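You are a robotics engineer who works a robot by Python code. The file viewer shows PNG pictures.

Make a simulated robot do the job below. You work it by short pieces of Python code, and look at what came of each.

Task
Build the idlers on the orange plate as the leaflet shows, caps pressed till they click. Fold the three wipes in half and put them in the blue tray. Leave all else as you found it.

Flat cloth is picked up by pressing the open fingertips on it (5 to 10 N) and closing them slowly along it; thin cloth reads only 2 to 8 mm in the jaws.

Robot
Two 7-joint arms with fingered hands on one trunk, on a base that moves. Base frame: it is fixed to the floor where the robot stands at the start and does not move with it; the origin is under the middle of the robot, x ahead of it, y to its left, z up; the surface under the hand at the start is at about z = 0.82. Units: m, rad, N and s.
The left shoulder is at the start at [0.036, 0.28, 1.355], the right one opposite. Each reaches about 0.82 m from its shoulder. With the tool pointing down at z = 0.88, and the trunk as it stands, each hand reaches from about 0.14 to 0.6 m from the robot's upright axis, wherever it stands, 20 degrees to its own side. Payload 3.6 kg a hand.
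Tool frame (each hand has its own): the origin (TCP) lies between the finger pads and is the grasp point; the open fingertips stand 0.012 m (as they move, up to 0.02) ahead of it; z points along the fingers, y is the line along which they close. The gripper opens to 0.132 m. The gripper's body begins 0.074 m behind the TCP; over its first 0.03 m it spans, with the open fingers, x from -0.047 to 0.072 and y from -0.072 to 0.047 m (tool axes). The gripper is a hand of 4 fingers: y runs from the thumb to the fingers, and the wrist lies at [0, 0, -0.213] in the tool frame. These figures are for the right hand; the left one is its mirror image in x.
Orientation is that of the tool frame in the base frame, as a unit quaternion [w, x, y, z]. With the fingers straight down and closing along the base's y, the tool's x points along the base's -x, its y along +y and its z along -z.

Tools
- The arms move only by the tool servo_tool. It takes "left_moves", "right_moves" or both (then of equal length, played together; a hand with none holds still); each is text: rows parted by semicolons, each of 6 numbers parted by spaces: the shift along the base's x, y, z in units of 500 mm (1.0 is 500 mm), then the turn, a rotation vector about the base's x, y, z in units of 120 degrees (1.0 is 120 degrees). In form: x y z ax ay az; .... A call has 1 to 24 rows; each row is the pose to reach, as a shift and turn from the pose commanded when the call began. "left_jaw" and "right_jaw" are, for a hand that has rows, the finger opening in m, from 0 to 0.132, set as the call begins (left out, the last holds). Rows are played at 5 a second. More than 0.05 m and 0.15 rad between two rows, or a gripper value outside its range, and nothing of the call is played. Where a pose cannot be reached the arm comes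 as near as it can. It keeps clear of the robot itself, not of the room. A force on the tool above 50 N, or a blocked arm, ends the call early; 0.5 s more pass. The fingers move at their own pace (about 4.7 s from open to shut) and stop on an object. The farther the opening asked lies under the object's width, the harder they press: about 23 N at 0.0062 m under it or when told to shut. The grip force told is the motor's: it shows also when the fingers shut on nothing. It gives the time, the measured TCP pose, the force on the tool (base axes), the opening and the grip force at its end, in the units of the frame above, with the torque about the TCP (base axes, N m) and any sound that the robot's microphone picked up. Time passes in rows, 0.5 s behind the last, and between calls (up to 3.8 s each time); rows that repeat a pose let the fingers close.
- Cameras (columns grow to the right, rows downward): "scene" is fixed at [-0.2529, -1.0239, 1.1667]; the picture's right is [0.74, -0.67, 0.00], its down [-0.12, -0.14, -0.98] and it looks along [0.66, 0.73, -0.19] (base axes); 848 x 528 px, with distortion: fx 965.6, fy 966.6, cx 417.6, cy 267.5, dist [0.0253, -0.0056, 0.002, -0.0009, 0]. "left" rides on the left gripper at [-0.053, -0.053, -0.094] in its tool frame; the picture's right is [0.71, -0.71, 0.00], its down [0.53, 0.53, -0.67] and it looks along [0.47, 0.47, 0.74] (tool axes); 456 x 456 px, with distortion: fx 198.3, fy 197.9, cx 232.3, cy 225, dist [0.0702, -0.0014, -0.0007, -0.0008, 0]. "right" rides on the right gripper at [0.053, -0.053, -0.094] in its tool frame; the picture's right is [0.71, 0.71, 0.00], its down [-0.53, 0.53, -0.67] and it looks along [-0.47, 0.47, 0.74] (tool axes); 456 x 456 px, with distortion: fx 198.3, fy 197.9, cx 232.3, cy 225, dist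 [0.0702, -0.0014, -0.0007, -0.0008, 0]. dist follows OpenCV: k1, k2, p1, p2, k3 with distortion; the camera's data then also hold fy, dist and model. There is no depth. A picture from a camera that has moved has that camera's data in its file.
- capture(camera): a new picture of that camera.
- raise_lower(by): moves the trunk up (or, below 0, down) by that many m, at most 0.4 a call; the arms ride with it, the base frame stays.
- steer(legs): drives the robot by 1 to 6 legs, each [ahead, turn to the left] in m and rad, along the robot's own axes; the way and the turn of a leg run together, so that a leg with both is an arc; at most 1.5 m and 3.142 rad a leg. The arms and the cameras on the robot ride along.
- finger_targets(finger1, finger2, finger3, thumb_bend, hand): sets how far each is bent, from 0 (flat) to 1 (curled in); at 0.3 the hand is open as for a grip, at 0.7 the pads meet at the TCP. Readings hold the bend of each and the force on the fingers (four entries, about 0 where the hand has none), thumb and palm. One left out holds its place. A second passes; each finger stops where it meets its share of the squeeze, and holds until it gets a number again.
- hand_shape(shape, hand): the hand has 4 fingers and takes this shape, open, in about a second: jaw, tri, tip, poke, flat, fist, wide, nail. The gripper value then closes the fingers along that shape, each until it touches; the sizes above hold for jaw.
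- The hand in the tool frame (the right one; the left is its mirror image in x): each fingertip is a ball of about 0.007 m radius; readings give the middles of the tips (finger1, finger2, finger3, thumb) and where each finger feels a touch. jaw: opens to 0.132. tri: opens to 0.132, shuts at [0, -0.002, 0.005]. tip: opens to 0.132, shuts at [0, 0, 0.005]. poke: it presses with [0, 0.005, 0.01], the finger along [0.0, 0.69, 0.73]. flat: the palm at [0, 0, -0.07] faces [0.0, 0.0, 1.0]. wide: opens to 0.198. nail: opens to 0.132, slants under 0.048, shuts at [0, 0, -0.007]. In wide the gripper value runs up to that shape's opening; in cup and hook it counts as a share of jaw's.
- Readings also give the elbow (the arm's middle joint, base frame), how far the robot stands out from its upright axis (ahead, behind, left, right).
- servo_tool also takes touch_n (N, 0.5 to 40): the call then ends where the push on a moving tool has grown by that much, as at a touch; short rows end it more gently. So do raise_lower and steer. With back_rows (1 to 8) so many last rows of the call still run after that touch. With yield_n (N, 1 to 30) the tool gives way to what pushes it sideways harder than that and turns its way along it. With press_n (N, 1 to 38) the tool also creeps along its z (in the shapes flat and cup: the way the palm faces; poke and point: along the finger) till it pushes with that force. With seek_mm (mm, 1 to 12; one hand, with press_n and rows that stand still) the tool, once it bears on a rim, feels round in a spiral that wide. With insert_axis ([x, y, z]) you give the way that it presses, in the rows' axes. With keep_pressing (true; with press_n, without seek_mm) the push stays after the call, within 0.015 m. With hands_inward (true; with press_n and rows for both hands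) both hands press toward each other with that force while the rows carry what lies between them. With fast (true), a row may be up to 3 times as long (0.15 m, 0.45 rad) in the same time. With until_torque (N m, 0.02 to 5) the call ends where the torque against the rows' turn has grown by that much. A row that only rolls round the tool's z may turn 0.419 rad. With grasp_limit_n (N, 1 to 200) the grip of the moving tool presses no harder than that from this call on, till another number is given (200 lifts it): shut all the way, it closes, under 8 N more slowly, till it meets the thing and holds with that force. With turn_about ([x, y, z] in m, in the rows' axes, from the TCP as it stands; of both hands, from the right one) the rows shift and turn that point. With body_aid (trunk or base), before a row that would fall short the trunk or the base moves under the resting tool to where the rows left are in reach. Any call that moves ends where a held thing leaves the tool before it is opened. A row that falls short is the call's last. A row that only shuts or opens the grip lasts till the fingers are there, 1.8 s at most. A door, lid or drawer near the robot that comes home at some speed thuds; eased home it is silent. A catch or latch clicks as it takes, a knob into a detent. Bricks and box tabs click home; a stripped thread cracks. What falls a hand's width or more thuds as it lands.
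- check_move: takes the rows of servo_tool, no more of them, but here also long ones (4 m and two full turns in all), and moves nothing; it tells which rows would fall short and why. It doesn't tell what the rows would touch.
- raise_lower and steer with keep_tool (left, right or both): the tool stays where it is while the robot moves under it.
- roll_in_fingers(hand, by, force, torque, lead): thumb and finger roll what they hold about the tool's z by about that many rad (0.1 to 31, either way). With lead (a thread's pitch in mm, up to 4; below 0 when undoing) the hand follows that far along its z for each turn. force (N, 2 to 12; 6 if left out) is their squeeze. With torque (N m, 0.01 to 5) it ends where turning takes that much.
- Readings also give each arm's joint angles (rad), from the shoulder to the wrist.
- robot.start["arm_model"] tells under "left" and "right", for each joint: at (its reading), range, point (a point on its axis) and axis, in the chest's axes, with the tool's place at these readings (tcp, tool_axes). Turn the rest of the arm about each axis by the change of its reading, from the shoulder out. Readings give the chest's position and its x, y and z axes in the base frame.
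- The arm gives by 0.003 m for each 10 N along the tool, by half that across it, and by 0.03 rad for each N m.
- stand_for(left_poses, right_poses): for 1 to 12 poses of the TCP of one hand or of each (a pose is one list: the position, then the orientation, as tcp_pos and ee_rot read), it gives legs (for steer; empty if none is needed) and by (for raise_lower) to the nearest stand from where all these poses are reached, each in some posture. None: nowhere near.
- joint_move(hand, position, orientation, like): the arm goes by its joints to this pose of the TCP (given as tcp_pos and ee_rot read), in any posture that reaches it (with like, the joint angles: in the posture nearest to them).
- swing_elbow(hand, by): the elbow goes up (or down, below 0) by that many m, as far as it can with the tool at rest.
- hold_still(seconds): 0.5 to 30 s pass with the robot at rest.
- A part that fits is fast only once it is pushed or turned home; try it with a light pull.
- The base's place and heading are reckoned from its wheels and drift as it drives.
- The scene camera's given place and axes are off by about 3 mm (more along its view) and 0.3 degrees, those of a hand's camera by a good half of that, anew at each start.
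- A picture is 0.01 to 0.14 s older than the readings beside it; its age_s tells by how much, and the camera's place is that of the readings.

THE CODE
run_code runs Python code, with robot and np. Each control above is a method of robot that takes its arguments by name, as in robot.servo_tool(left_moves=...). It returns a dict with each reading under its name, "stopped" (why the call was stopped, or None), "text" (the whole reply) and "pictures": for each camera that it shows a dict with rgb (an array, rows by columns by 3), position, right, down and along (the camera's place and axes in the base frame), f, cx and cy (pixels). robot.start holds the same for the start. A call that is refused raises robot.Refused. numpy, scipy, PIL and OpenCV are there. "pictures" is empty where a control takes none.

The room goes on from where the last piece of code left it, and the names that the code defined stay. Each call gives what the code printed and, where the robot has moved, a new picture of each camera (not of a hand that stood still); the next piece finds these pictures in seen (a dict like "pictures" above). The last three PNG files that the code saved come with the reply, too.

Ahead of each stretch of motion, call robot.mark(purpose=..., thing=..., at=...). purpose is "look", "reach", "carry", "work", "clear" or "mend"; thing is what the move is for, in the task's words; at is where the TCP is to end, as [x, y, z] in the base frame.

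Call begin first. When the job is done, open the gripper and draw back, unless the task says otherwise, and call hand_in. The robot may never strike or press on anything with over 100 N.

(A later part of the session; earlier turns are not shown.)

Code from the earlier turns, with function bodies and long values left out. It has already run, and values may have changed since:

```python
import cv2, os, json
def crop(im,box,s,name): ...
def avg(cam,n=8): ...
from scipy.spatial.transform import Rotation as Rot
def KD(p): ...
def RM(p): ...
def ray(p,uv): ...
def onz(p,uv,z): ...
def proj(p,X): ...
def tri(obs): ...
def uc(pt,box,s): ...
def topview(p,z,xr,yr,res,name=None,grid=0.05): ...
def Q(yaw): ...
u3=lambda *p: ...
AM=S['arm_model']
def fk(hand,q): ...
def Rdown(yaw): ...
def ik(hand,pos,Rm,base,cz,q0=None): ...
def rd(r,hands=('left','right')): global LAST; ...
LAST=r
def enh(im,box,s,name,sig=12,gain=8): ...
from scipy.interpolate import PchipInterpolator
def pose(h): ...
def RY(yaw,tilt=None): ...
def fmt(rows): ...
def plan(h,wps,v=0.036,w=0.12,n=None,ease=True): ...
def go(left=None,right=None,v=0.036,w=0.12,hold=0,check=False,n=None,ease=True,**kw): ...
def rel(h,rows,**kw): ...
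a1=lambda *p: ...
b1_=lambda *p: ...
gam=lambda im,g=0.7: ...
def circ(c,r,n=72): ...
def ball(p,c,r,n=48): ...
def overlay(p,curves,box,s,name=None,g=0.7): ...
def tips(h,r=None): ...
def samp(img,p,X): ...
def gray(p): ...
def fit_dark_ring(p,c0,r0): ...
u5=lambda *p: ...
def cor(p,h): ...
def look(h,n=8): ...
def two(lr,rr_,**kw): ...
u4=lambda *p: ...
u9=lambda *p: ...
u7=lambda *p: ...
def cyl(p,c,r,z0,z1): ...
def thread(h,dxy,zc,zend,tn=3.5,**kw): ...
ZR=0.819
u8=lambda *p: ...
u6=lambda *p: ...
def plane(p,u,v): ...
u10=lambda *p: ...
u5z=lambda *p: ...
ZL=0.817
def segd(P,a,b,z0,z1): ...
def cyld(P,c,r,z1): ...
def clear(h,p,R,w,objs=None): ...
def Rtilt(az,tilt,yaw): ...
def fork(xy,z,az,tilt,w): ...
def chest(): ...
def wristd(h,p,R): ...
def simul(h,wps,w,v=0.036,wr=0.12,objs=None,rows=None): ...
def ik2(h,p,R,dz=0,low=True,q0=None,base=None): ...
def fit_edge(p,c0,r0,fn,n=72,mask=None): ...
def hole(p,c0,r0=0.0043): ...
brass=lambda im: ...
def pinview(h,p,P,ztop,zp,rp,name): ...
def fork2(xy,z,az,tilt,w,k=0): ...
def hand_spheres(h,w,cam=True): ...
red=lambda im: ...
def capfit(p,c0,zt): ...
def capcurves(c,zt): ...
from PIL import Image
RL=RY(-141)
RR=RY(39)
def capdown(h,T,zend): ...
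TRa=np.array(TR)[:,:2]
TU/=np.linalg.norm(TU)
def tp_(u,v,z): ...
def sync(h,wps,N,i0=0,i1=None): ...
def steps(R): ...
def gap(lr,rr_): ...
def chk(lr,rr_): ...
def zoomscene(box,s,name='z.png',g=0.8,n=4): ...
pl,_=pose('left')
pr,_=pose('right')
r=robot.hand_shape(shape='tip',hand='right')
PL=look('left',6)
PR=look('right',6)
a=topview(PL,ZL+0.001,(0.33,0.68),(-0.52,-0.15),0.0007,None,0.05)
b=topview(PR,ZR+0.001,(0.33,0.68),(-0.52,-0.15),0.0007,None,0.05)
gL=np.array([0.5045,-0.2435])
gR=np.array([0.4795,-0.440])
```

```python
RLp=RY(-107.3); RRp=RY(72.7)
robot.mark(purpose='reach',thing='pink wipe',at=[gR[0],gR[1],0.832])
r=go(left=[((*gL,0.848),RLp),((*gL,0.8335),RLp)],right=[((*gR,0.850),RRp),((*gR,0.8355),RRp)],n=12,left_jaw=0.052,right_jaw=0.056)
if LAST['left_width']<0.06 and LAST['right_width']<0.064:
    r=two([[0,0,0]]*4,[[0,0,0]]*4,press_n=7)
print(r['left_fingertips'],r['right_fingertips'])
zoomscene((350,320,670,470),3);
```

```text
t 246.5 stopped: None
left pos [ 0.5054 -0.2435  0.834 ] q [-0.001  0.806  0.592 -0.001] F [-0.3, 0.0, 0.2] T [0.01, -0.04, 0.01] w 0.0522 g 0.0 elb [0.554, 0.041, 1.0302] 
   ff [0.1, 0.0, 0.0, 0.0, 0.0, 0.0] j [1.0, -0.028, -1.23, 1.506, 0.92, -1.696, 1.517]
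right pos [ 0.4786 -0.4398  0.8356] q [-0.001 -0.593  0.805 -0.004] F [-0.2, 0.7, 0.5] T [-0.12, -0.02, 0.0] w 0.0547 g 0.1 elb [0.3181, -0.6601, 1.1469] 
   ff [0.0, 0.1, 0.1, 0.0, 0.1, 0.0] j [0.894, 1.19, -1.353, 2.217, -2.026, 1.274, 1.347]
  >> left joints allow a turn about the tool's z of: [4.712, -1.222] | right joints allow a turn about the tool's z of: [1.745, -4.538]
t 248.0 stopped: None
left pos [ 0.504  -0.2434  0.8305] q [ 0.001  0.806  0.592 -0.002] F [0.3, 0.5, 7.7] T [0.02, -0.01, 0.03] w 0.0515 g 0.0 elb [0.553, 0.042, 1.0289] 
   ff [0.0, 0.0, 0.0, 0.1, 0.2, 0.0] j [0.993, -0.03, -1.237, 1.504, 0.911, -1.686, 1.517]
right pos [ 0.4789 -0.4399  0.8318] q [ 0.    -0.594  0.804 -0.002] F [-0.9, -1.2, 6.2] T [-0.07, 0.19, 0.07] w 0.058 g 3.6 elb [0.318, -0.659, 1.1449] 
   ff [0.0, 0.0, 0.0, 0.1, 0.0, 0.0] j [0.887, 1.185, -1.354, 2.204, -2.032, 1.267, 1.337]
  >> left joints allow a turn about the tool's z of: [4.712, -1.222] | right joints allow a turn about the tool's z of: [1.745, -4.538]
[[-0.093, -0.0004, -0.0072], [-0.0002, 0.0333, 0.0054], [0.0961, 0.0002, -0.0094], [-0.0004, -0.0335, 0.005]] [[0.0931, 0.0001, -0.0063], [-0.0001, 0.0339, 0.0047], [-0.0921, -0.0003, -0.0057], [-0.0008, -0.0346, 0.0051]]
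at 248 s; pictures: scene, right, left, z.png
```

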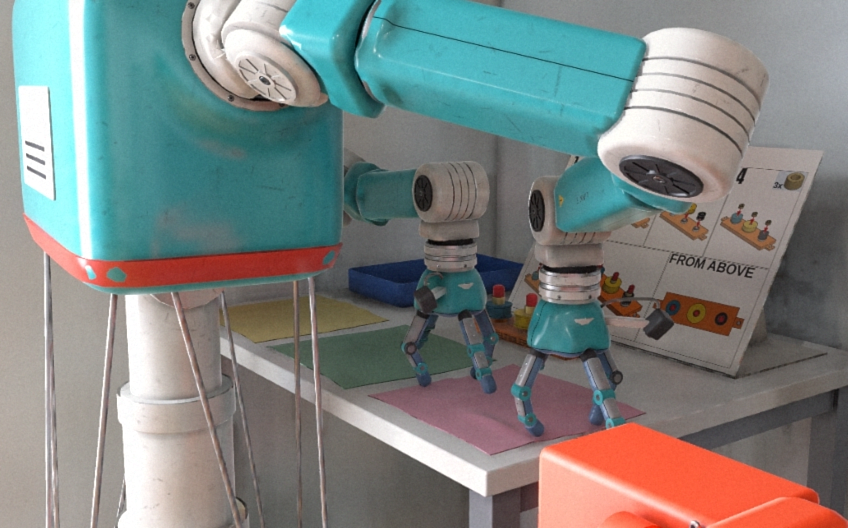

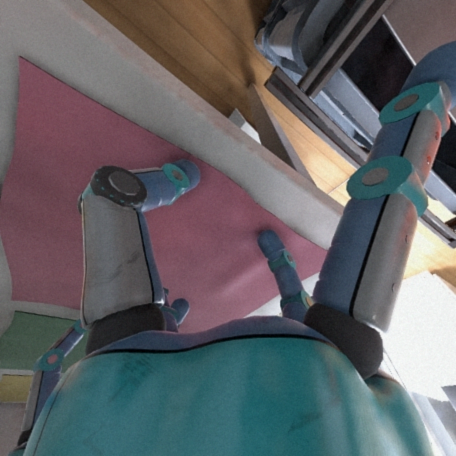

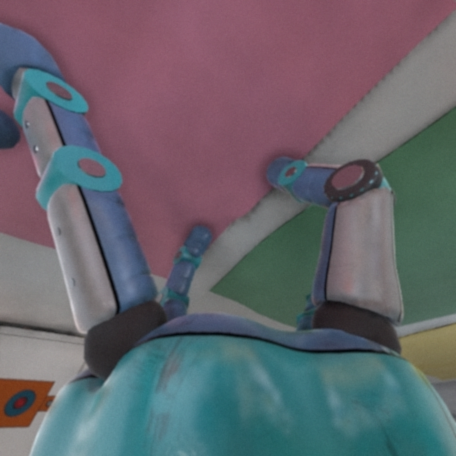

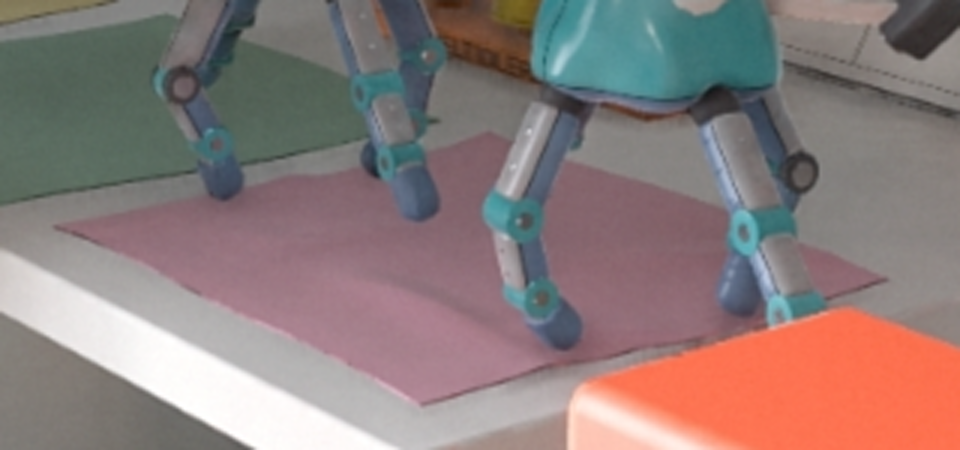

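```python
robot.mark(purpose='work',thing='pink wipe',at=[gR[0],gR[1],0.832])
r=two([[0,0,0]]*4,[[0,0,0]]*4,press_n=7,left_jaw=0.0,right_jaw=0.0,grasp_limit_n=7.5)
print(r['left_fingertips'],r['right_fingertips'],r.get('left_touch'),r.get('right_touch'))
zoomscene((350,320,670,470),3);
```

```text
t 250.5 stopped: None
left pos [ 0.5024 -0.2431  0.8279] q [-0.002  0.805  0.593  0.   ] F [-3.7, 1.8, 6.9] T [0.09, 0.08, -0.01] w 0.0209 g 7.2 elb [0.552, 0.0411, 1.0279] 
   ff [0.0, 0.1, 0.0, 0.0, 0.1, 0.0] j [0.991, -0.035, -1.241, 1.496, 0.909, -1.688, 1.518]
right pos [ 0.4806 -0.4393  0.8291] q [ 0.006 -0.593  0.805 -0.004] F [2.8, -0.2, 5.6] T [-0.06, -0.1, 0.0] w 0.0202 g 7.5 elb [0.317, -0.6588, 1.1428] 
   ff [0.0, 0.1, 0.0, 0.1, 0.1, 0.0] j [0.876, 1.183, -1.354, 2.201, -2.049, 1.255, 1.34]
  >> left joints allow a turn about the tool's z of: [4.712, -1.222] | right joints allow a turn about the tool's z of: [1.745, -4.887]
[[-0.0838, 0.0009, -0.0004], [-0.0001, 0.0089, 0.0007], [0.0773, 0.0005, 0.0034], [0.0002, -0.0115, 0.0041]] [[0.0755, -0.0003, 0.004], [-0.0005, 0.0065, 0.0012], [-0.0758, -0.0003, 0.0039], [-0.0003, -0.0124, 0.0026]] None None
at 251 s; pictures: scene, right, left, z.png
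```

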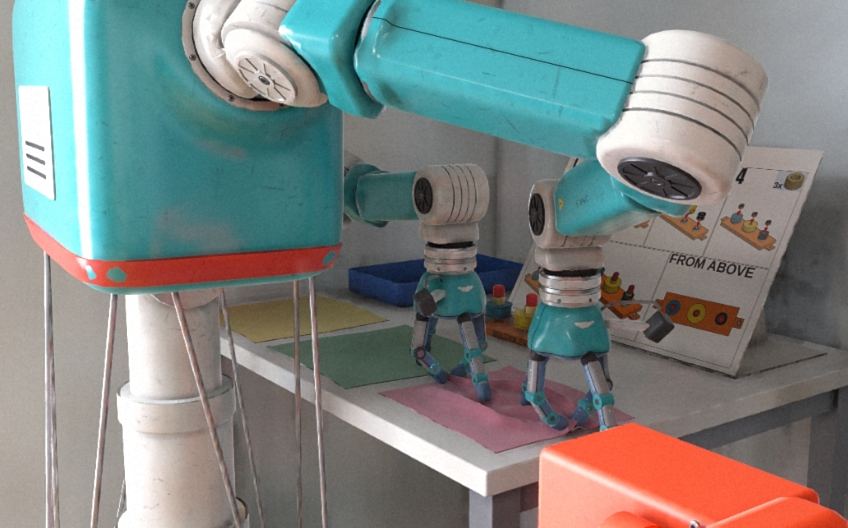

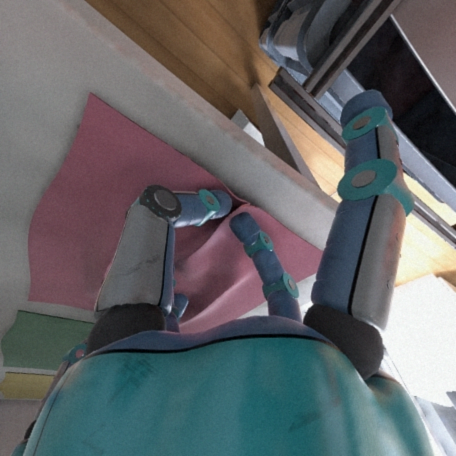

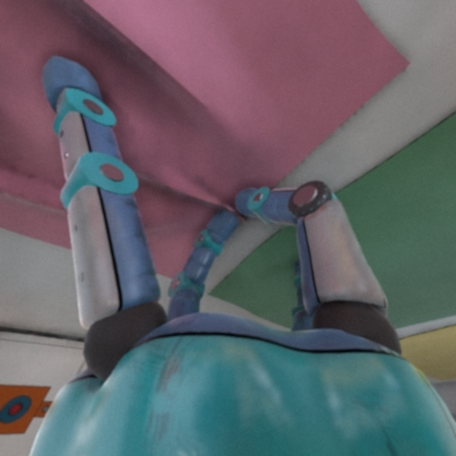

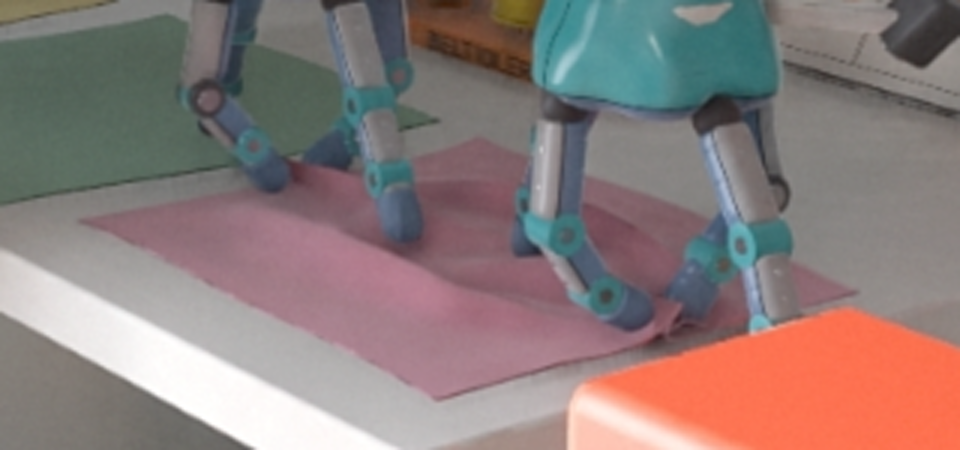

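```python
r=two([[0,0,0]]*2,[[0,0,0]]*2,left_jaw=0.0,right_jaw=0.0,grasp_limit_n=15)
print(r['left_fingertips'],r['right_fingertips'])
if not r['stopped']:
    robot.mark(purpose='work',thing='pink wipe',at=[gR[0],gR[1],0.87])
    zs=[0.004,0.009,0.016,0.025,0.035,0.045]
    r=two([[0,0,z] for z in zs],[[0,0,z] for z in zs])
    print(r['left_fingertips'],r['right_fingertips'])
zoomscene((350,290,670,470),3);
```

```text
t 251.8 stopped: None
left pos [ 0.5035 -0.2437  0.8272] q [-0.002  0.805  0.593  0.002] F [-2.0, -0.2, 5.5] T [0.15, -0.05, 0.06] w 0.014 g 15.0 elb [0.5511, 0.0402, 1.0282] 
   ff [0.0, 0.0, 0.0, 0.0, 0.0, 0.0] j [0.991, -0.037, -1.243, 1.492, 0.906, -1.686, 1.52]
right pos [ 0.4801 -0.439   0.8295] q [ 0.005 -0.594  0.804 -0.004] F [1.8, 1.6, 6.3] T [-0.09, -0.04, 0.03] w 0.0148 g 15.2 elb [0.317, -0.6588, 1.1428] 
   ff [0.0, 0.0, 0.0, 0.1, 0.0, 0.0] j [0.878, 1.183, -1.354, 2.203, -2.046, 1.258, 1.34]
  >> left joints allow a turn about the tool's z of: [4.712, -1.222] | right joints allow a turn about the tool's z of: [1.745, -4.887]
[[-0.0804, 0.0006, 0.0023], [-0.0004, 0.0057, -0.0006], [0.0773, 0.0005, 0.0034], [0.0002, -0.006, 0.0017]] [[0.0755, -0.0003, 0.004], [0.0001, 0.0047, 0.0006], [-0.0758, -0.0003, 0.0039], [0.0006, -0.0083, 0.0022]]
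t 253.4 stopped: None
left pos [ 0.5051 -0.2427  0.8705] q [-0.001  0.805  0.594  0.001] F [-0.3, -0.2, -0.1] T [0.03, -0.05, 0.0] w 0.0104 g 15.0 elb [0.561, 0.0382, 1.0419] 
   ff [0.1, 0.0, 0.1, 0.0, 0.0, 0.1] j [1.038, -0.026, -1.171, 1.573, 0.953, -1.782, 1.555]
right pos [ 0.4792 -0.4402  0.8718] q [ 0.003 -0.593  0.805 -0.002] F [-0.3, 0.3, 0.3] T [-0.06, -0.02, 0.0] w 0.0137 g 15.0 elb [0.314, -0.6648, 1.1681] 
   ff [0.0, 0.0, 0.0, 0.1, 0.0, 0.0] j [0.937, 1.244, -1.297, 2.281, -1.939, 1.318, 1.346]
  >> left joints allow a turn about the tool's z of: [4.712, -1.222] | right joints allow a turn about the tool's z of: [1.745, -4.538]
[[-0.0804, 0.0006, 0.0023], [-0.0005, 0.0055, 0.0004], [0.0769, 0.0, 0.004], [-0.0002, -0.0061, 0.0037]] [[0.0755, -0.0003, 0.004], [0.0001, 0.0047, 0.0006], [-0.0758, -0.0003, 0.0039], [-0.0006, -0.0074, 0.0024]]
at 253 s; pictures: scene, right, left, z.png
```

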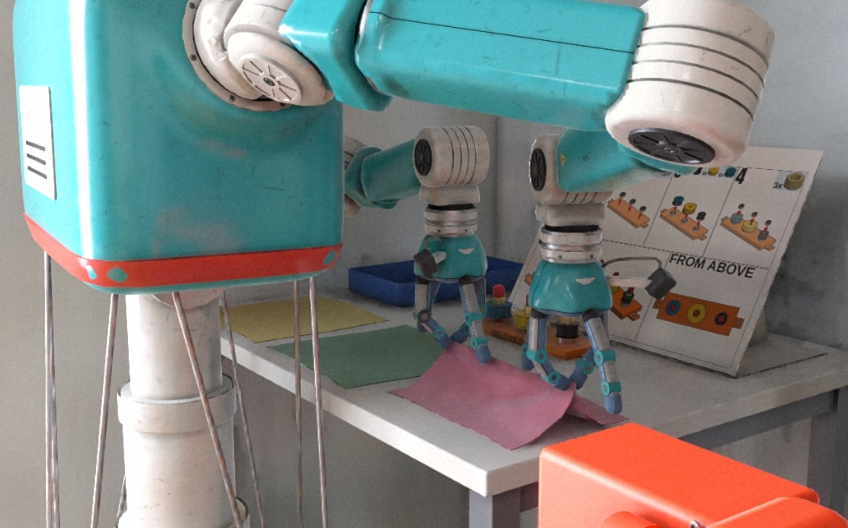

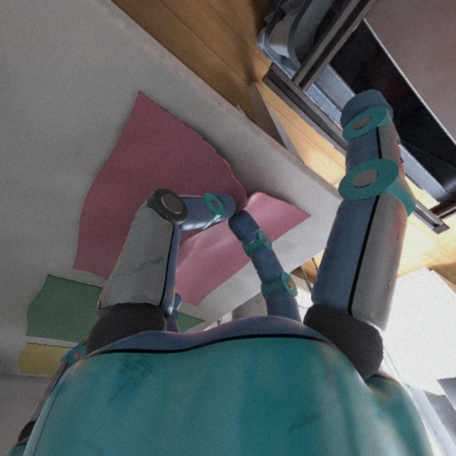

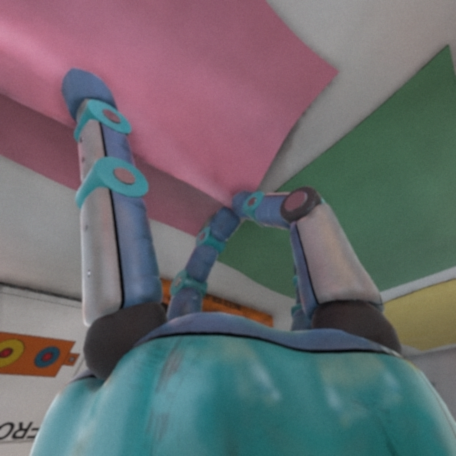

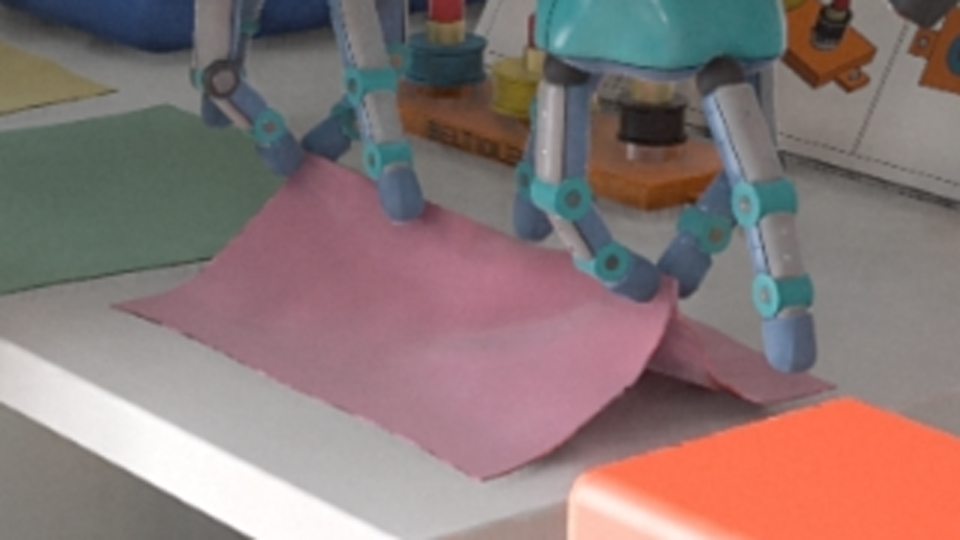

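```python
def pair(s):
    "s = cx,cy,z,phi,half,dz(left-right)/2, left lean x,y (deg), right lean x,y (deg), yaw offsets l,r"
    cx,cy,z,phi,hf,dz,lx,ly,rx,ry,ol,orr=s; e=np.array([np.cos(np.radians(phi)),np.sin(np.radians(phi)),0]); c=np.array([cx,cy,z])
    T=lambda x,y,yaw: Rtilt(np.degrees(np.arctan2(y,x)),np.hypot(x,y),yaw)
    return (c+hf*e+[0,0,dz],T(lx,ly,phi-180+ol)),(c-hf*e-[0,0,dz],T(rx,ry,phi+orr))
def lean(az,t): return [t*np.cos(np.radians(az)),t*np.sin(np.radians(az))]
def yawlean(R):
    z=-R.apply([0,0,1]); t=np.degrees(np.arccos(np.clip(z[2],-1,1))); az=np.degrees(np.arctan2(z[1],z[0]))
    R0=Rot.from_rotvec(np.array([-np.sin(np.radians(az)),np.cos(np.radians(az)),0])*np.radians(-t))*R; y=R0.apply([0,1,0])
    return np.degrees(np.arctan2(y[1],y[0]))-90,lean(az,t)
wrap=lambda a:(a+180)%360-180
def state():
    pl,Rl=pose('left'); pr,Rr=pose('right'); d=pl-pr; phi=np.degrees(np.arctan2(d[1],d[0]))%360; yl,ll=yawlean(Rl); yr,lr_=yawlean(Rr)
    return np.array([*((pl+pr)/2),phi,np.hypot(*d[:2])/2,d[2]/2,*ll,*lr_,wrap(yl-phi+180),wrap(yr-phi)])
def pairrows(S,n,ease=True,wts=None):
    S=np.array([state()]+list(S)); P=[pair(s) for s in S]
    d=[max(max(np.linalg.norm(b[k][0]-a[k][0])/0.036,(b[k][1]*a[k][1].inv()).magnitude()/0.12) for k in (0,1))+1e-6 for a,b in zip(P,P[1:])]
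    if wts is not None: d=np.array(d)*wts
    s=np.r_[0,np.cumsum(d)]; f=PchipInterpolator(s,S,axis=0); t=np.arange(1,n+1)/n
    if ease: t=0.5*t+0.5*(3*t*t-2*t**3)
    out=[[],[]]
    for x in f(t*s[-1]):
        for k,(p_,R_) in enumerate(pair(x)): out[k].append(np.r_[p_-P[0][k][0],(R_*P[0][k][1].inv()).as_rotvec()])
    return out
s0=state(); print(s0.round(4))
S=[[0.497,-0.343,0.945,83,0.099,-0.0005,0,0,0,0,-10,-10],[0.60,-0.375,1.02,87,0.099,-0.0005,0,0,0,0,-10,-10]]
lr,rr_=pairrows(S,14); chk(lr,rr_)
(pl,Rl),(pr,Rr)=pair(S[-1]); a=ik2('left',pl,Rl,low=False); print(pl,pr,a,ik2('right',pr,Rr,low=False))
ax=np.array(LAST['robot x, y, heading'][:2])
def turned(p,R,dth): Z=Rot.from_euler('z',dth); return Z.apply(p-np.r_[ax,0])+np.r_[ax,0],Z*R
for dth in (0.2,0.4,0.6,0.825):
    print(dth,turned(a['el'],Rl,dth)[0].round(3),turned(pl,Rl,dth)[0].round(3),turned(pr,Rr,dth)[0].round(3),clear('right',*turned(pr,Rr,dth),0.14)['leaf'])
```

```text
[ 0.4922 -0.3414  0.8712 82.5289  0.0996 -0.0006 -0.0242 -0.1602 -0.4128 -0.0194 -9.6826 -9.7748]
(np.float64(0.018), np.float64(0.01)) (np.float64(0.019), np.float64(0.01)) every row is in reach
[ 0.6052 -0.2761  1.0195] [ 0.5948 -0.4739  1.0205] {'err': 0.0, 'el': array([0.591, 0.001, 1.149]), 'd': 0.521, 'q': array([ 1.4 , -0.03, -0.87,  1.25,  1.15, -1.91,  1.39])} {'err': 0.0, 'el': array([ 0.362, -0.646,  1.228]), 'd': 0.398, 'q': array([ 1.26,  1.19, -1.1 ,  1.89, -1.53,  1.59,  0.96])}
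0.2 [0.565 0.071 1.149] [ 0.634 -0.198  1.02 ] [ 0.664 -0.394  1.02 ] (113, 3)
0.4 [0.527 0.134 1.149] [ 0.648 -0.116  1.02 ] [ 0.715 -0.302  1.02 ] (80, 3)
0.6 [0.476 0.188 1.149] [ 0.644 -0.032  1.02 ] [ 0.747 -0.201  1.02 ] (67, 3)
0.825 [0.407 0.236 1.149] [0.621 0.058 1.02 ] [ 0.759 -0.083  1.02 ] (78, 3)
at 253 s; pictures: scene
```

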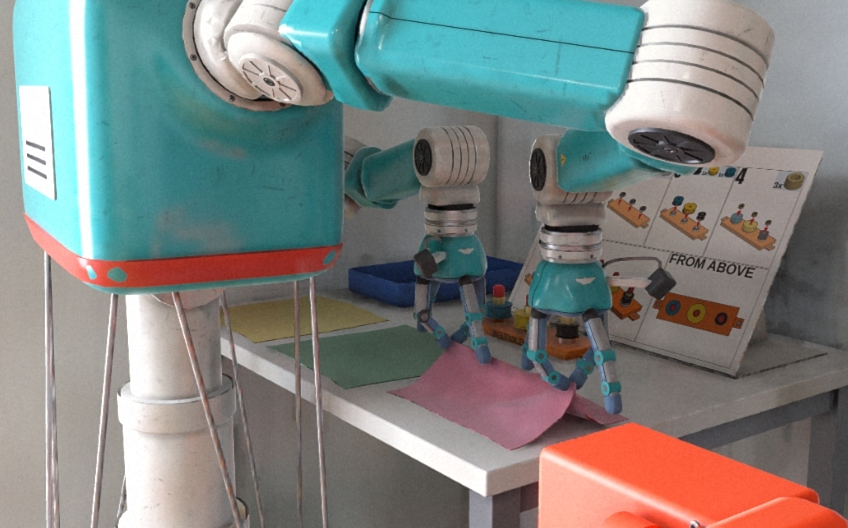

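```python
robot.mark(purpose='work',thing='pink wipe',at=[0.595,-0.474,1.02])
r=two(lr,rr_)
print(r['left_fingertips'],r['right_fingertips'])
zoomscene((430,130,750,420),3);
```

```text
t 256.7 stopped: None
left pos [ 0.605  -0.2768  1.0188] q [ 0.     0.783  0.623 -0.002] F [-0.3, 0.0, -0.1] T [0.0, -0.05, 0.0] w 0.0104 g 14.7 elb [0.6069, 0.011, 1.1961] 
   ff [0.0, 0.0, 0.1, 0.0, 0.0, 0.1] j [1.55, 0.077, -1.1, 1.264, 1.422, -1.712, 1.452]
right pos [ 0.5948 -0.474   1.0202] q [-0.003 -0.623  0.783 -0.001] F [-0.2, 0.4, 0.6] T [-0.08, -0.01, 0.01] w 0.0137 g 15.1 elb [0.363, -0.6459, 1.2321] 
   ff [0.0, 0.0, 0.0, 0.0, 0.1, 0.0] j [1.274, 1.197, -1.121, 1.901, -1.52, 1.581, 0.97]
  >> left joints allow a turn about the tool's z of: [4.363, -1.571] | right joints allow a turn about the tool's z of: [1.92, -3.84]
[[-0.0804, 0.0006, 0.0023], [0.0006, 0.0045, 0.0013], [0.0769, 0.0, 0.004], [-0.0002, -0.0061, 0.0037]] [[0.0755, -0.0003, 0.004], [0.0001, 0.0047, 0.0006], [-0.0758, -0.0003, 0.0039], [-0.0006, -0.0074, 0.0024]]
at 257 s; pictures: scene, right, left, z.png
```

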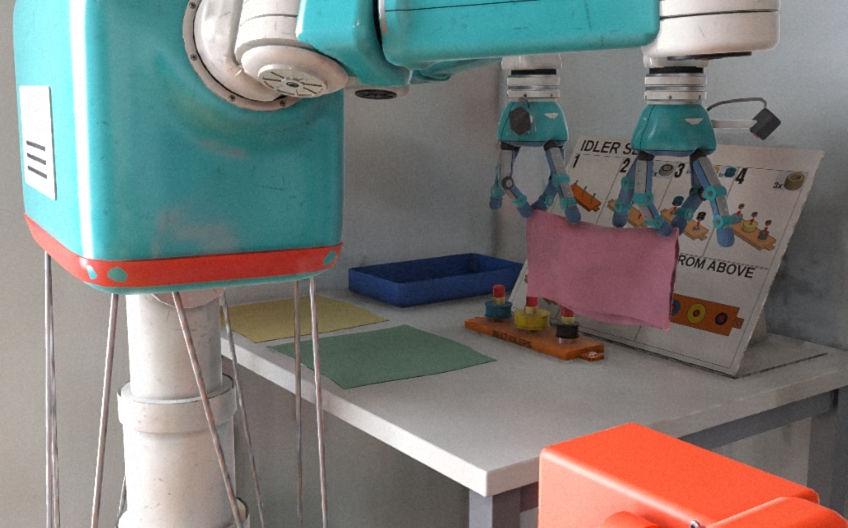

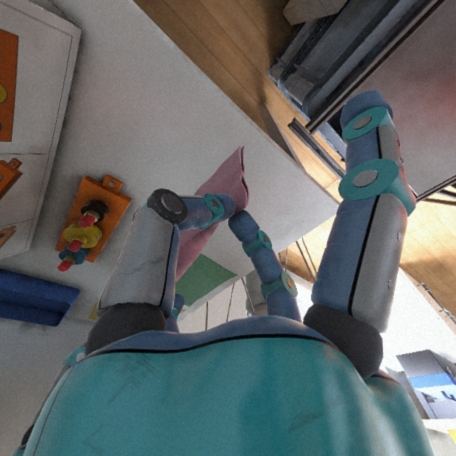

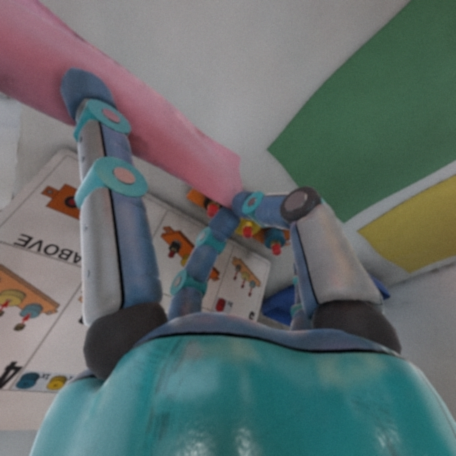

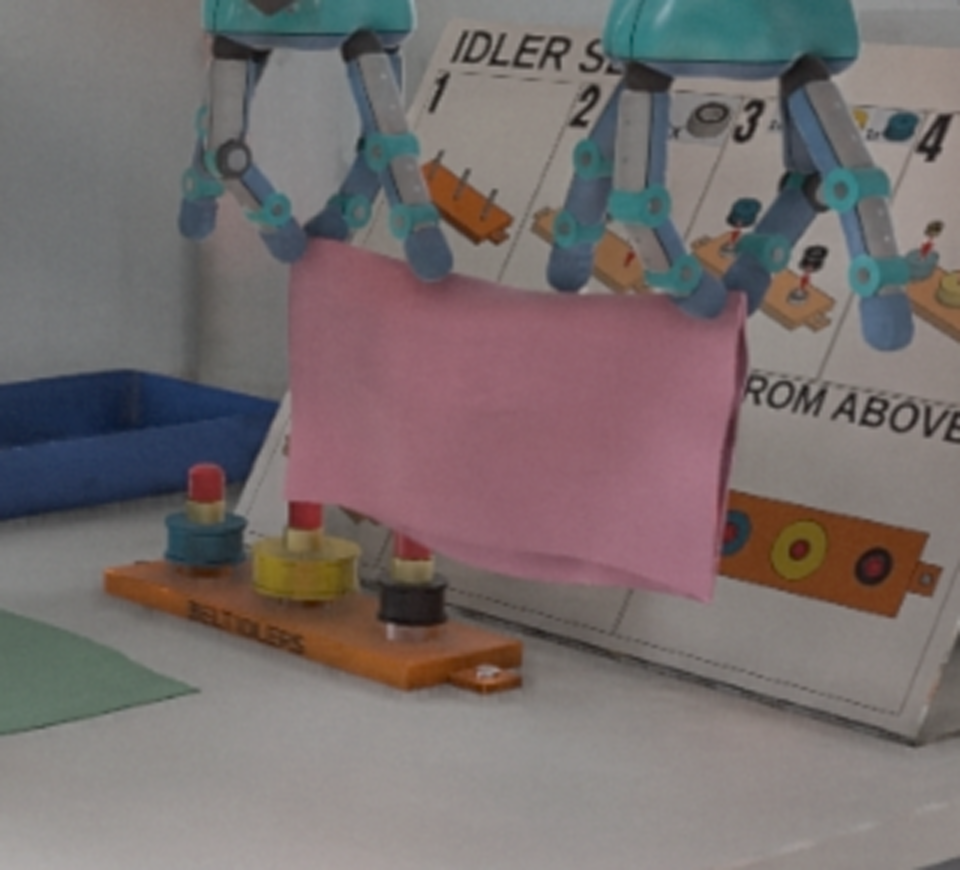

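```python
robot.mark(purpose='carry',thing='pink wipe',at=[0.76,-0.07,1.02])
r=robot.swing_elbow(hand='left',by=-0.075); rd(r,['left'])
el=np.array(r['left_elbow']); dth=0.845; e2=turned(el,RL,dth)[0]; print(e2,0.325-0.112*(e2[0]-0.64)-e2[1])
if 0.325-0.112*(e2[0]-0.64)-e2[1]>0.10:
    r=robot.steer(legs=[[0,dth]]); rd(r); print(r['robot x, y, heading'],r['chest position'],r['stands out'])
```

```text
t 258.2 stopped: None
left pos [ 0.6046 -0.2773  1.0192] q [-0.001  0.783  0.623 -0.002] F [-0.3, -0.1, 0.0] T [0.01, -0.04, 0.01] w 0.0104 g 15.6 elb [0.5767, -0.0101, 1.1258] 
   ff [0.0, 0.1, 0.1, 0.0, 0.1, 0.0] j [1.321, -0.105, -0.738, 1.248, 0.981, -2.011, 1.33]
[0.3995 0.2214 1.1258] 0.1305720530213545
t 262.3 stopped: None
left pos [0.64   0.0333 1.0185] q [ 0.     0.459  0.888 -0.002] F [-0.2, -0.1, -0.1] T [0.02, -0.03, 0.01] w 0.0079 g 15.0 elb [0.4239, 0.2059, 1.1469] 
   ff [0.0, 0.0, 0.0, 0.0, 0.0, 0.0] j [1.393, -0.03, -0.86, 1.26, 1.143, -1.916, 1.391]
right pos [ 0.7798 -0.1051  1.0198] q [ 0.002  0.89  -0.456  0.002] F [-0.7, 0.3, 0.4] T [-0.07, -0.09, -0.01] w 0.0137 g 14.8 elb [0.7551, -0.393, 1.231] 
   ff [0.0, 0.2, 0.0, 0.0, 0.1, 0.0] j [1.274, 1.194, -1.121, 1.901, -1.522, 1.581, 0.967]
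[0.2564, -0.1248, 0.612] [0.2577, -0.1207, 1.201] [0.52, 0.26, 0.36, 0.58]
at 262 s; pictures: scene, right, left
```

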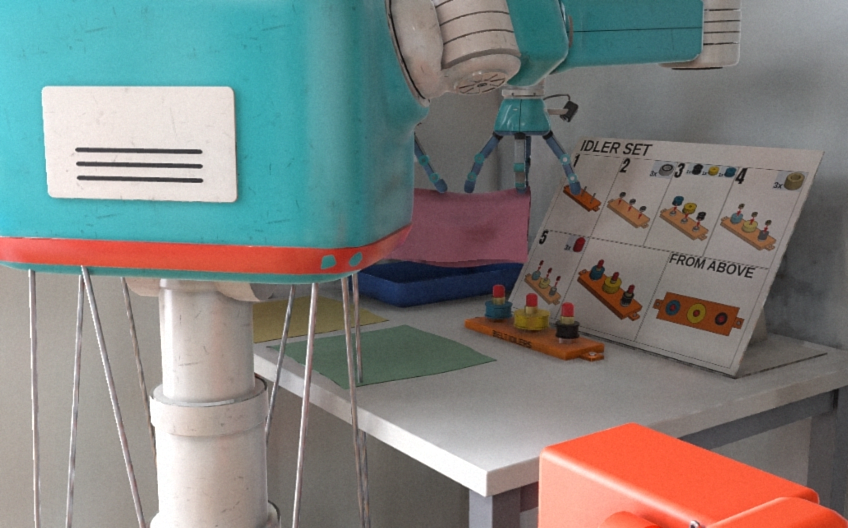

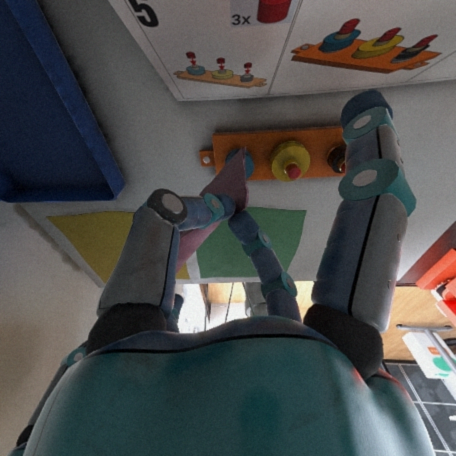

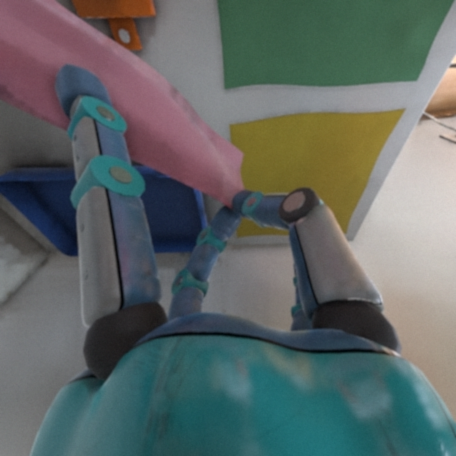

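```python
PL=look('left',8); PR=look('right',8)
def g2(p,g=0.55): q=dict(p); q['rgb']=gam(p['rgb'],g); return q
a=topview(g2(PL),0.856,(0.62,1.08),(-0.12,0.32),0.0008,None,0.05); b=topview(g2(PR),0.856,(0.62,1.08),(-0.12,0.32),0.0008,None,0.05)
Image.fromarray(np.hstack([a,b])).save('tv.png')
def box3(z,pts): 
    pts=np.array(pts); return [np.array([[*(pts[i]*(1-t)+pts[(i+1)%4]*t),z] for t in np.linspace(0,1,25)]) for i in range(4)]
pins=[np.array([0.7311,-0.1056]),np.array([0.7254,-0.1782]),np.array([0.7164,-0.2473])]
cs=box3(0.856,TRa)+sum([capcurves(c,0.865) for c in pins],[])
overlay(PL,cs,(0,130,260,290),4,'o.png',g=0.5); overlay(PR,cs,(0,0,360,240),3,'o2.png',g=0.5);
```

```text
at 264 s; pictures: tv.png, o.png, o2.png
```

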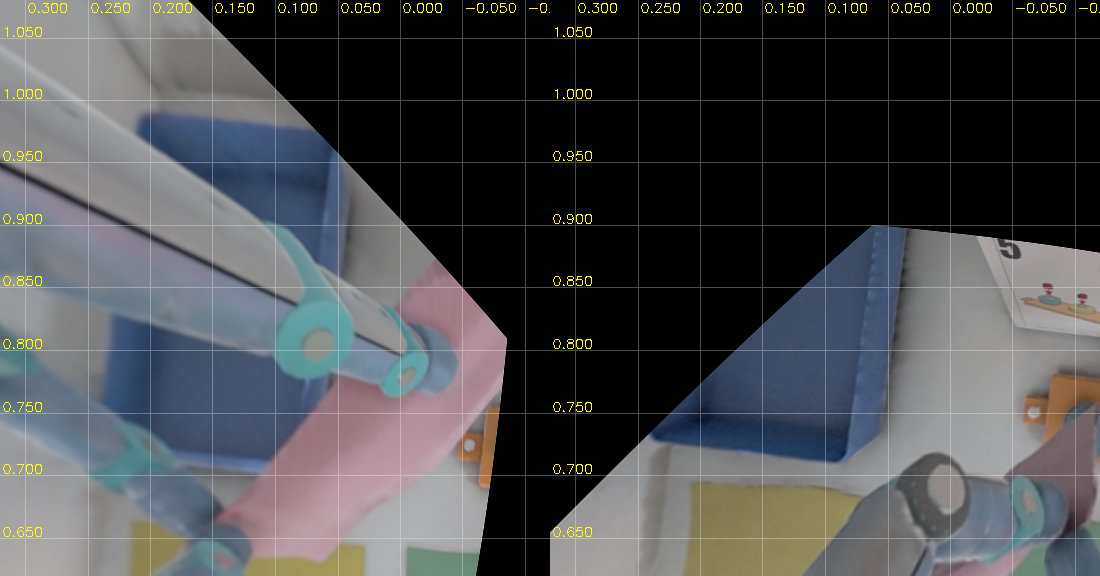

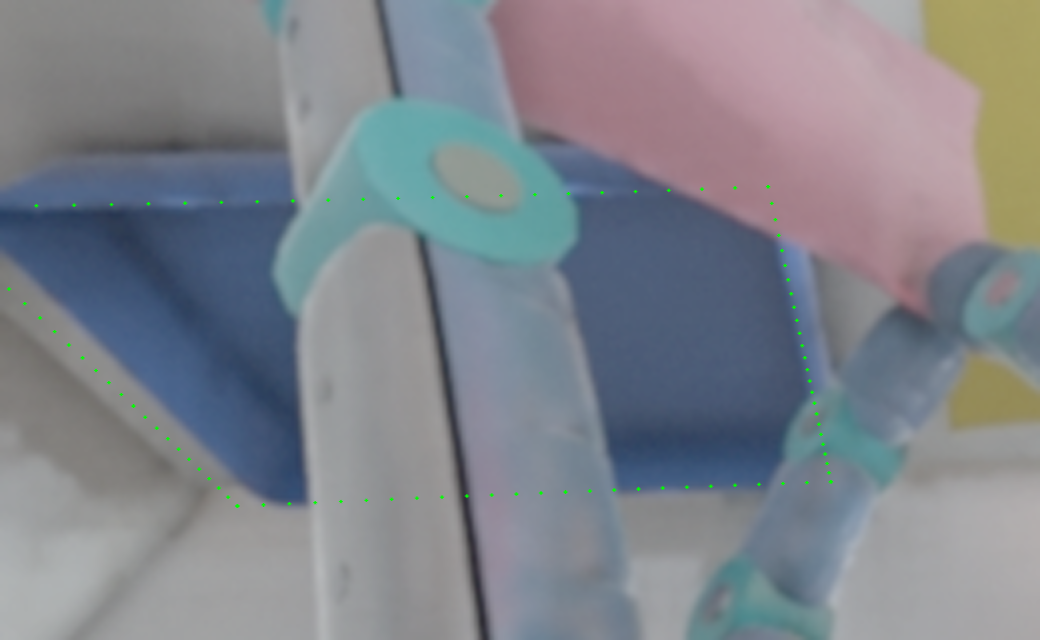

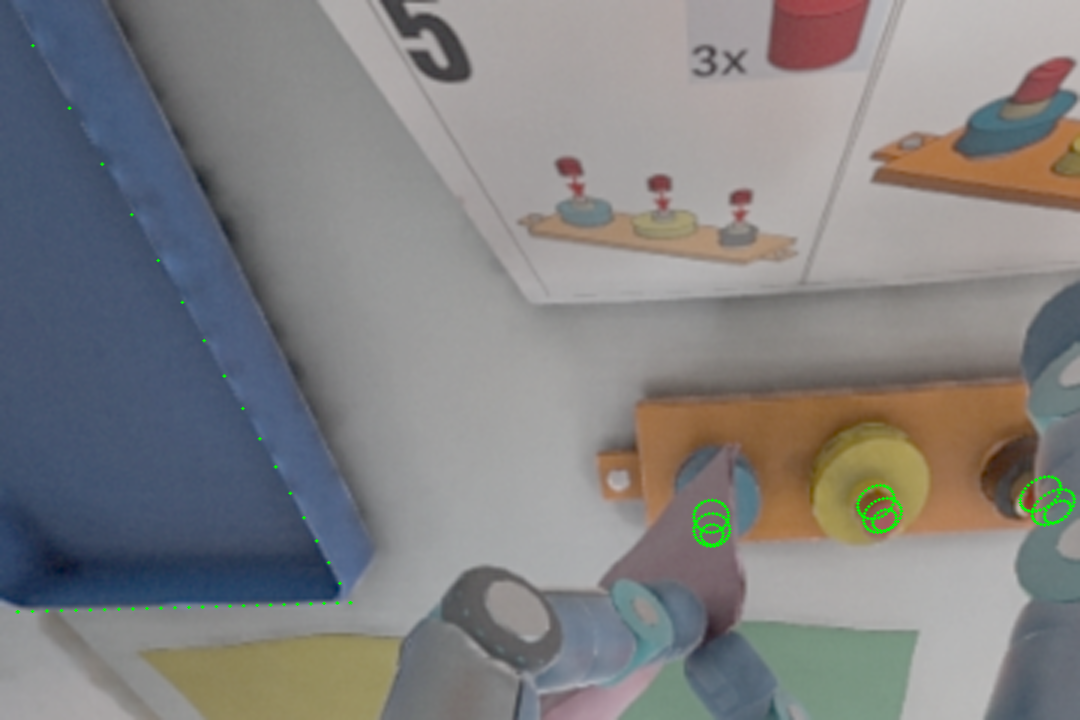

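```python
_hs=hand_spheres
def tip_spheres(h,w,spl=False):
    sx=1 if h=='right' else -1; out=[]
    pin=np.array([[0.036,-0.076,0.009],[np.interp(w,[0,0.03,0.06,0.132],[0.044,0.048,0.051,0.059]),-0.036,0.0085],[np.interp(w,[0,0.038,0.06,0.132],[0.024,0.039,0.045,0.069]),-0.010,0.0085],[w/2+0.007,0.004,0.007]])
    sp=np.array([[0.036,-0.076,0.009],[0.068,-0.042,0.0085],[0.086,-0.022,0.0085],[0.096,-0.008,0.007]]) if spl else np.array([[0.036,-0.076,0.009],[0.060,-0.036,0.0085],[0.072,-0.010,0.0085],[0.078,0.004,0.007]])
    for k,d in enumerate(([sx,0],[0,1],[-sx,0],[0,-1])):
        ch=sp if k in (0,2) else pin
        for i in range(3):
            for t in np.linspace(0,1,6)[(0 if i==0 else 1):]:
                c=ch[i]*(1-t)+ch[i+1]*t; out.append([d[0]*c[0],d[1]*c[0],c[1],c[2],k])
    H=_hs(h,0.02); return np.vstack([out,H[H[:,4]>=5]])
SPL=False
hand_spheres=lambda h,w,cam=True: tip_spheres(h,w,SPL)
TR=[np.r_[tp_(u,v,0)[:2]] for u,v in ((-0.137,-0.076),(0.126,-0.076),(0.126,0.076),(-0.137,0.076))]; TR=np.array(TR)
PHI=np.degrees(np.arctan2(-TU[1],-TU[0]))
def shoulder(h): c,A=chest(); return c+A.T@np.array(AM[h]['point'][1])
def autolean(h,p,dmax=0.586,daz=0,tmin=0):
    sh=shoulder(h); az=np.degrees(np.arctan2(sh[1]-p[1],sh[0]-p[0]))+daz
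    for t in np.arange(tmin,60,0.5):
        if np.linalg.norm(p+Rtilt(az,t,0).apply([0,0,-0.213])-sh)<=dmax: return lean(az,t)
def st(c,phi,hf=0.0985,ol=-10,orr=-28,dz=0,dazr=0,dl=0.584,dr=0.588):
    s=[*c,phi,hf,dz,0,0,0,0,ol,orr]; (pl,_),(pr,_)=pair(s)
    s[6:8]=autolean('left',pl,dl); s[8:10]=autolean('right',pr,dr,dazr); return s
def report(lr,rr_,w=0.0,every=1):
    (pl,Rl),(pr,Rr)=pose('left'),pose('right')
    for i,(a,b) in enumerate(zip(lr,rr_)):
        if i%every and i!=len(lr)-1: continue
        A=(pl+a[:3],Rot.from_rotvec(a[3:])*Rl); B=(pr+b[:3],Rot.from_rotvec(b[3:])*Rr); ca=clear('left',*A,w,{}); cb=clear('right',*B,w,{})
        print(i,A[0].round(3),'tray',ca['tray'],'tab',ca['table'],'wall',ca['wall'][0],[float(x) for x in wristd('left',*A)],'|',B[0].round(3),'tray',cb['tray'],'tab',cb['table'],'leaf',cb['leaf'],float(wristd('right',*B)[0]))
print(state().round(3),shoulder('left'),shoulder('right'),PHI)
U0=-0.008
S1=[st((0.755,0.06,1.01),150,orr=-18),st(tp_(U0,0.035,0.985),PHI-2),st(tp_(U0,0.047,0.945),PHI)]
print(np.round(S1,3))
lr,rr_=pairrows(S1,18); chk(lr,rr_); report(lr,rr_,every=2)
S2=[st(tp_(U0,v,z),PHI) for z,v in ((0.931,0.045),(0.916,0.025),(0.896,-0.003),(0.876,-0.026),(0.862,-0.04))]
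print(np.round(S2,3))
for s in S2:
    A,B=pair(s); print(clear('left',*A,0,{}),clear('right',*B,0,{}))
SPL=True; print(clear('left',*A,0.022,{}),clear('right',*B,0.022,{})); SPL=False
```

```text
[  0.71   -0.036   1.019 135.288   0.098  -0.001   0.105   0.204  -0.099   0.308  -9.956  -9.546] [0.1239 0.1282 1.2091] [ 0.4475 -0.33    1.2088] 173.05325642021606
[[  0.755   0.06    1.01  150.      0.098   0.     -0.      0.     -0.     -0.    -10.    -18.   ]
 [  0.852   0.181   0.985 171.053   0.098   0.    -13.92   -1.499 -24.186 -23.896 -10.    -28.   ]
 [  0.853   0.193   0.945 173.053   0.098   0.    -14.891  -1.802 -28.429 -28.845 -10.    -28.   ]]
(np.float64(0.02), np.float64(0.069)) (np.float64(0.03), np.float64(0.102)) every row is in reach
0 [0.642 0.041 1.018] tray (168, 1) tab (190, 2) wall 220 [0.526, 0.243] | [ 0.785 -0.094  1.019] tray (188, 2) tab (191, 2) leaf (59, 0) 0.412
2 [0.647 0.06  1.016] tray (161, 1) tab (188, 2) wall 203 [0.529, 0.251] | [ 0.799 -0.065  1.017] tray (171, 2) tab (189, 2) leaf (47, 0) 0.441
4 [0.657 0.084 1.014] tray (154, 1) tab (186, 2) wall 183 [0.535, 0.258] | [ 0.818 -0.029  1.014] tray (154, 2) tab (186, 2) leaf (31, 0) 0.478
6 [0.67 0.11 1.01] tray (145, 0) tab (182, 2) wall 157 [0.547, 0.259] | [0.841 0.012 1.01 ] tray (143, 2) tab (182, 0) leaf (11, 0) 0.521
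8 [0.693 0.136 1.006] tray (140, 1) tab (176, 2) wall 130 [0.561, 0.255] | [0.873 0.057 1.006] tray (139, 1) tab (177, 1) leaf (47, 0) 0.558
10 [0.722 0.162 1.001] tray (134, 3) tab (165, 2) wall 104 [0.573, 0.249] | [0.91  0.103 1.001] tray (136, 0) tab (172, 1) leaf (101, 0) 0.579
12 [0.745 0.183 0.994] tray (124, 2) tab (153, 2) wall 81 [0.581, 0.244] | [0.937 0.141 0.994] tray (127, 2) tab (163, 2) leaf (126, 5) 0.588
14 [0.754 0.196 0.985] tray (109, 2) tab (140, 2) wall 67 [0.583, 0.247] | [0.949 0.165 0.985] tray (113, 2) tab (152, 2) leaf (129, 6) 0.588
16 [0.755 0.203 0.958] tray (84, 2) tab (112, 2) wall 60 [0.583, 0.249] | [0.951 0.177 0.958] tray (85, 2) tab (123, 2) leaf (120, 6) 0.587
17 [0.755 0.205 0.945] tray (72, 2) tab (99, 2) wall 58 [0.584, 0.249] | [0.951 0.181 0.945] tray (71, 2) tab (109, 2) leaf (115, 6) 0.588
[[  0.853   0.191   0.931 173.053   0.098   0.    -15.393  -1.815 -28.83  -29.152 -10.    -28.   ]
 [  0.851   0.171   0.916 173.053   0.098   0.    -14.944  -1.297 -25.758 -25.151 -10.    -28.   ]
 [  0.847   0.143   0.896 173.053   0.098   0.    -14.487  -0.62  -21.632 -20.057 -10.    -28.   ]
 [  0.844   0.12    0.876 173.053   0.098   0.    -14.5    -0.092 -18.71  -16.582 -10.    -28.   ]
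 [  0.843   0.106   0.862 173.053   0.098   0.    -14.998   0.24  -17.429 -15.008 -10.    -28.   ]]
{'leaf': (203, 7), 'tray': (60, 2), 'table': (84, 2), 'wall': (60, 1)} {'leaf': (108, 6), 'tray': (57, 2), 'table': (95, 2), 'wall': (62, 2)}
{'leaf': (184, 7), 'tray': (50, 2), 'table': (69, 2), 'wall': (79, 1)} {'leaf': (98, 6), 'tray': (42, 2), 'table': (80, 2), 'wall': (83, 2)}
{'leaf': (159, 7), 'tray': (40, 2), 'table': (50, 2), 'wall': (107, 1)} {'leaf': (81, 6), 'tray': (41, 2), 'table': (60, 2), 'wall': (112, 2)}
{'leaf': (139, 7), 'tray': (27, 3), 'table': (29, 2), 'wall': (130, 1)} {'leaf': (65, 6), 'tray': (22, 1), 'table': (41, 2), 'wall': (136, 2)}
{'leaf': (127, 7), 'tray': (10, 3), 'table': (15, 2), 'wall': (144, 1)} {'leaf': (53, 6), 'tray': (4, 1), 'table': (27, 2), 'wall': (150, 2)}
{'leaf': (126, 0), 'tray': (4, 3), 'table': (22, 2), 'wall': (141, 1)} {'leaf': (53, 6), 'tray': (-2, 1), 'table': (28, 1), 'wall': (145, 2)}
at 264 s; pictures: scene
```

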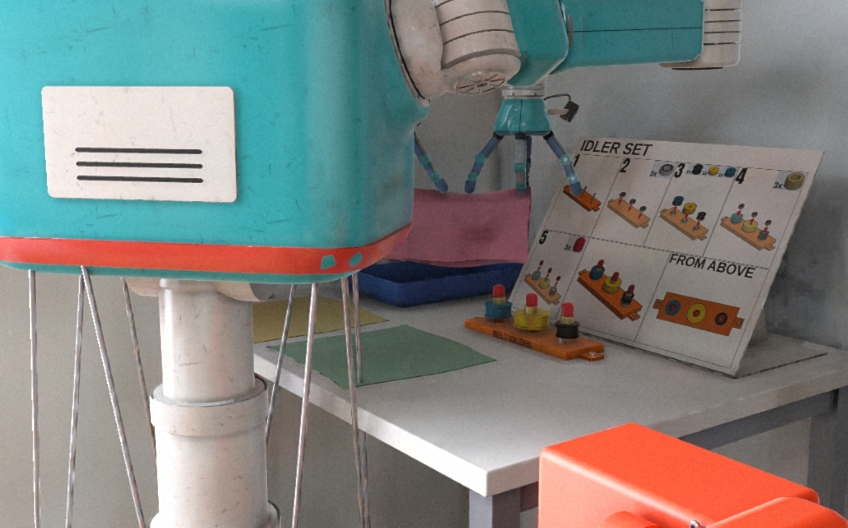

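```python
S1=[st((0.738,0.078,1.01),148,orr=-18),st(tp_(U0,0.035,0.987),PHI-2),st(tp_(U0,0.047,0.945),PHI)]
lr,rr_=pairrows(S1,18); ok=chk(lr,rr_); report(lr[3:10],rr_[3:10])
if ok:
    robot.mark(purpose='carry',thing='pink wipe',at=list(pair(S1[-1])[1][0]))
    r=two(lr,rr_); print(state().round(3))
    zoomscene((330,150,610,340),3.5,g=0.6)
```

```text
(np.float64(0.021), np.float64(0.077)) (np.float64(0.031), np.float64(0.107)) every row is in reach
0 [0.642 0.085 1.015] tray (161, 1) tab (187, 2) wall 180 [0.521, 0.271] | [ 0.795 -0.039  1.016] tray (159, 2) tab (188, 2) leaf (53, 0) 0.454
1 [0.645 0.1   1.014] tray (153, 0) tab (186, 2) wall 166 [0.523, 0.278] | [ 0.802 -0.019  1.014] tray (151, 2) tab (186, 2) leaf (47, 0) 0.473
2 [0.649 0.115 1.012] tray (148, 0) tab (184, 2) wall 153 [0.526, 0.282] | [0.811 0.003 1.012] tray (146, 2) tab (184, 2) leaf (40, 0) 0.493
3 [0.654 0.129 1.01 ] tray (144, 0) tab (182, 2) wall 140 [0.53, 0.285] | [0.821 0.024 1.01 ] tray (143, 2) tab (182, 2) leaf (33, 0) 0.514
4 [0.662 0.141 1.008] tray (142, 0) tab (180, 2) wall 127 [0.536, 0.285] | [0.834 0.045 1.008] tray (143, 3) tab (180, 0) leaf (36, 0) 0.534
5 [0.676 0.153 1.006] tray (143, 0) tab (176, 2) wall 115 [0.545, 0.282] | [0.853 0.066 1.006] tray (139, 1) tab (178, 1) leaf (52, 0) 0.551
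6 [0.693 0.163 1.004] tray (140, 1) tab (172, 2) wall 105 [0.554, 0.276] | [0.875 0.088 1.004] tray (137, 1) tab (175, 1) leaf (78, 0) 0.565
t 267.6 stopped: None
left pos [0.7554 0.205  0.9447] q [0.123 0.148 0.981 0.035] F [0.1, -0.1, 0.1] T [0.0, 0.02, 0.0] w 0.0076 g 15.2 elb [0.4152, 0.2418, 1.1582] 
   ff [0.0, 0.1, 0.0, 0.1, 0.0, 0.0] j [1.412, 0.103, -1.033, 0.752, 1.127, -1.349, 1.531]
right pos [0.9504 0.1812 0.9445] q [-0.309  0.895 -0.281  0.158] F [-0.5, 0.1, 0.6] T [-0.08, 0.01, -0.02] w 0.0122 g 14.7 elb [0.7139, -0.1682, 1.159] 
   ff [0.1, 0.1, 0.0, 0.1, 0.1, 0.1] j [1.354, 0.412, -1.283, 0.716, -2.018, 0.763, 0.384]
  >> left joints allow a turn about the tool's z of: [4.538, -1.571] | right joints allow a turn about the tool's z of: [2.793, -3.316]
[  0.853   0.193   0.945 173.041   0.098   0.    -14.571  -1.868 -28.467 -28.955 -10.2   -27.902]
at 268 s; pictures: scene, right, left, z.png
```

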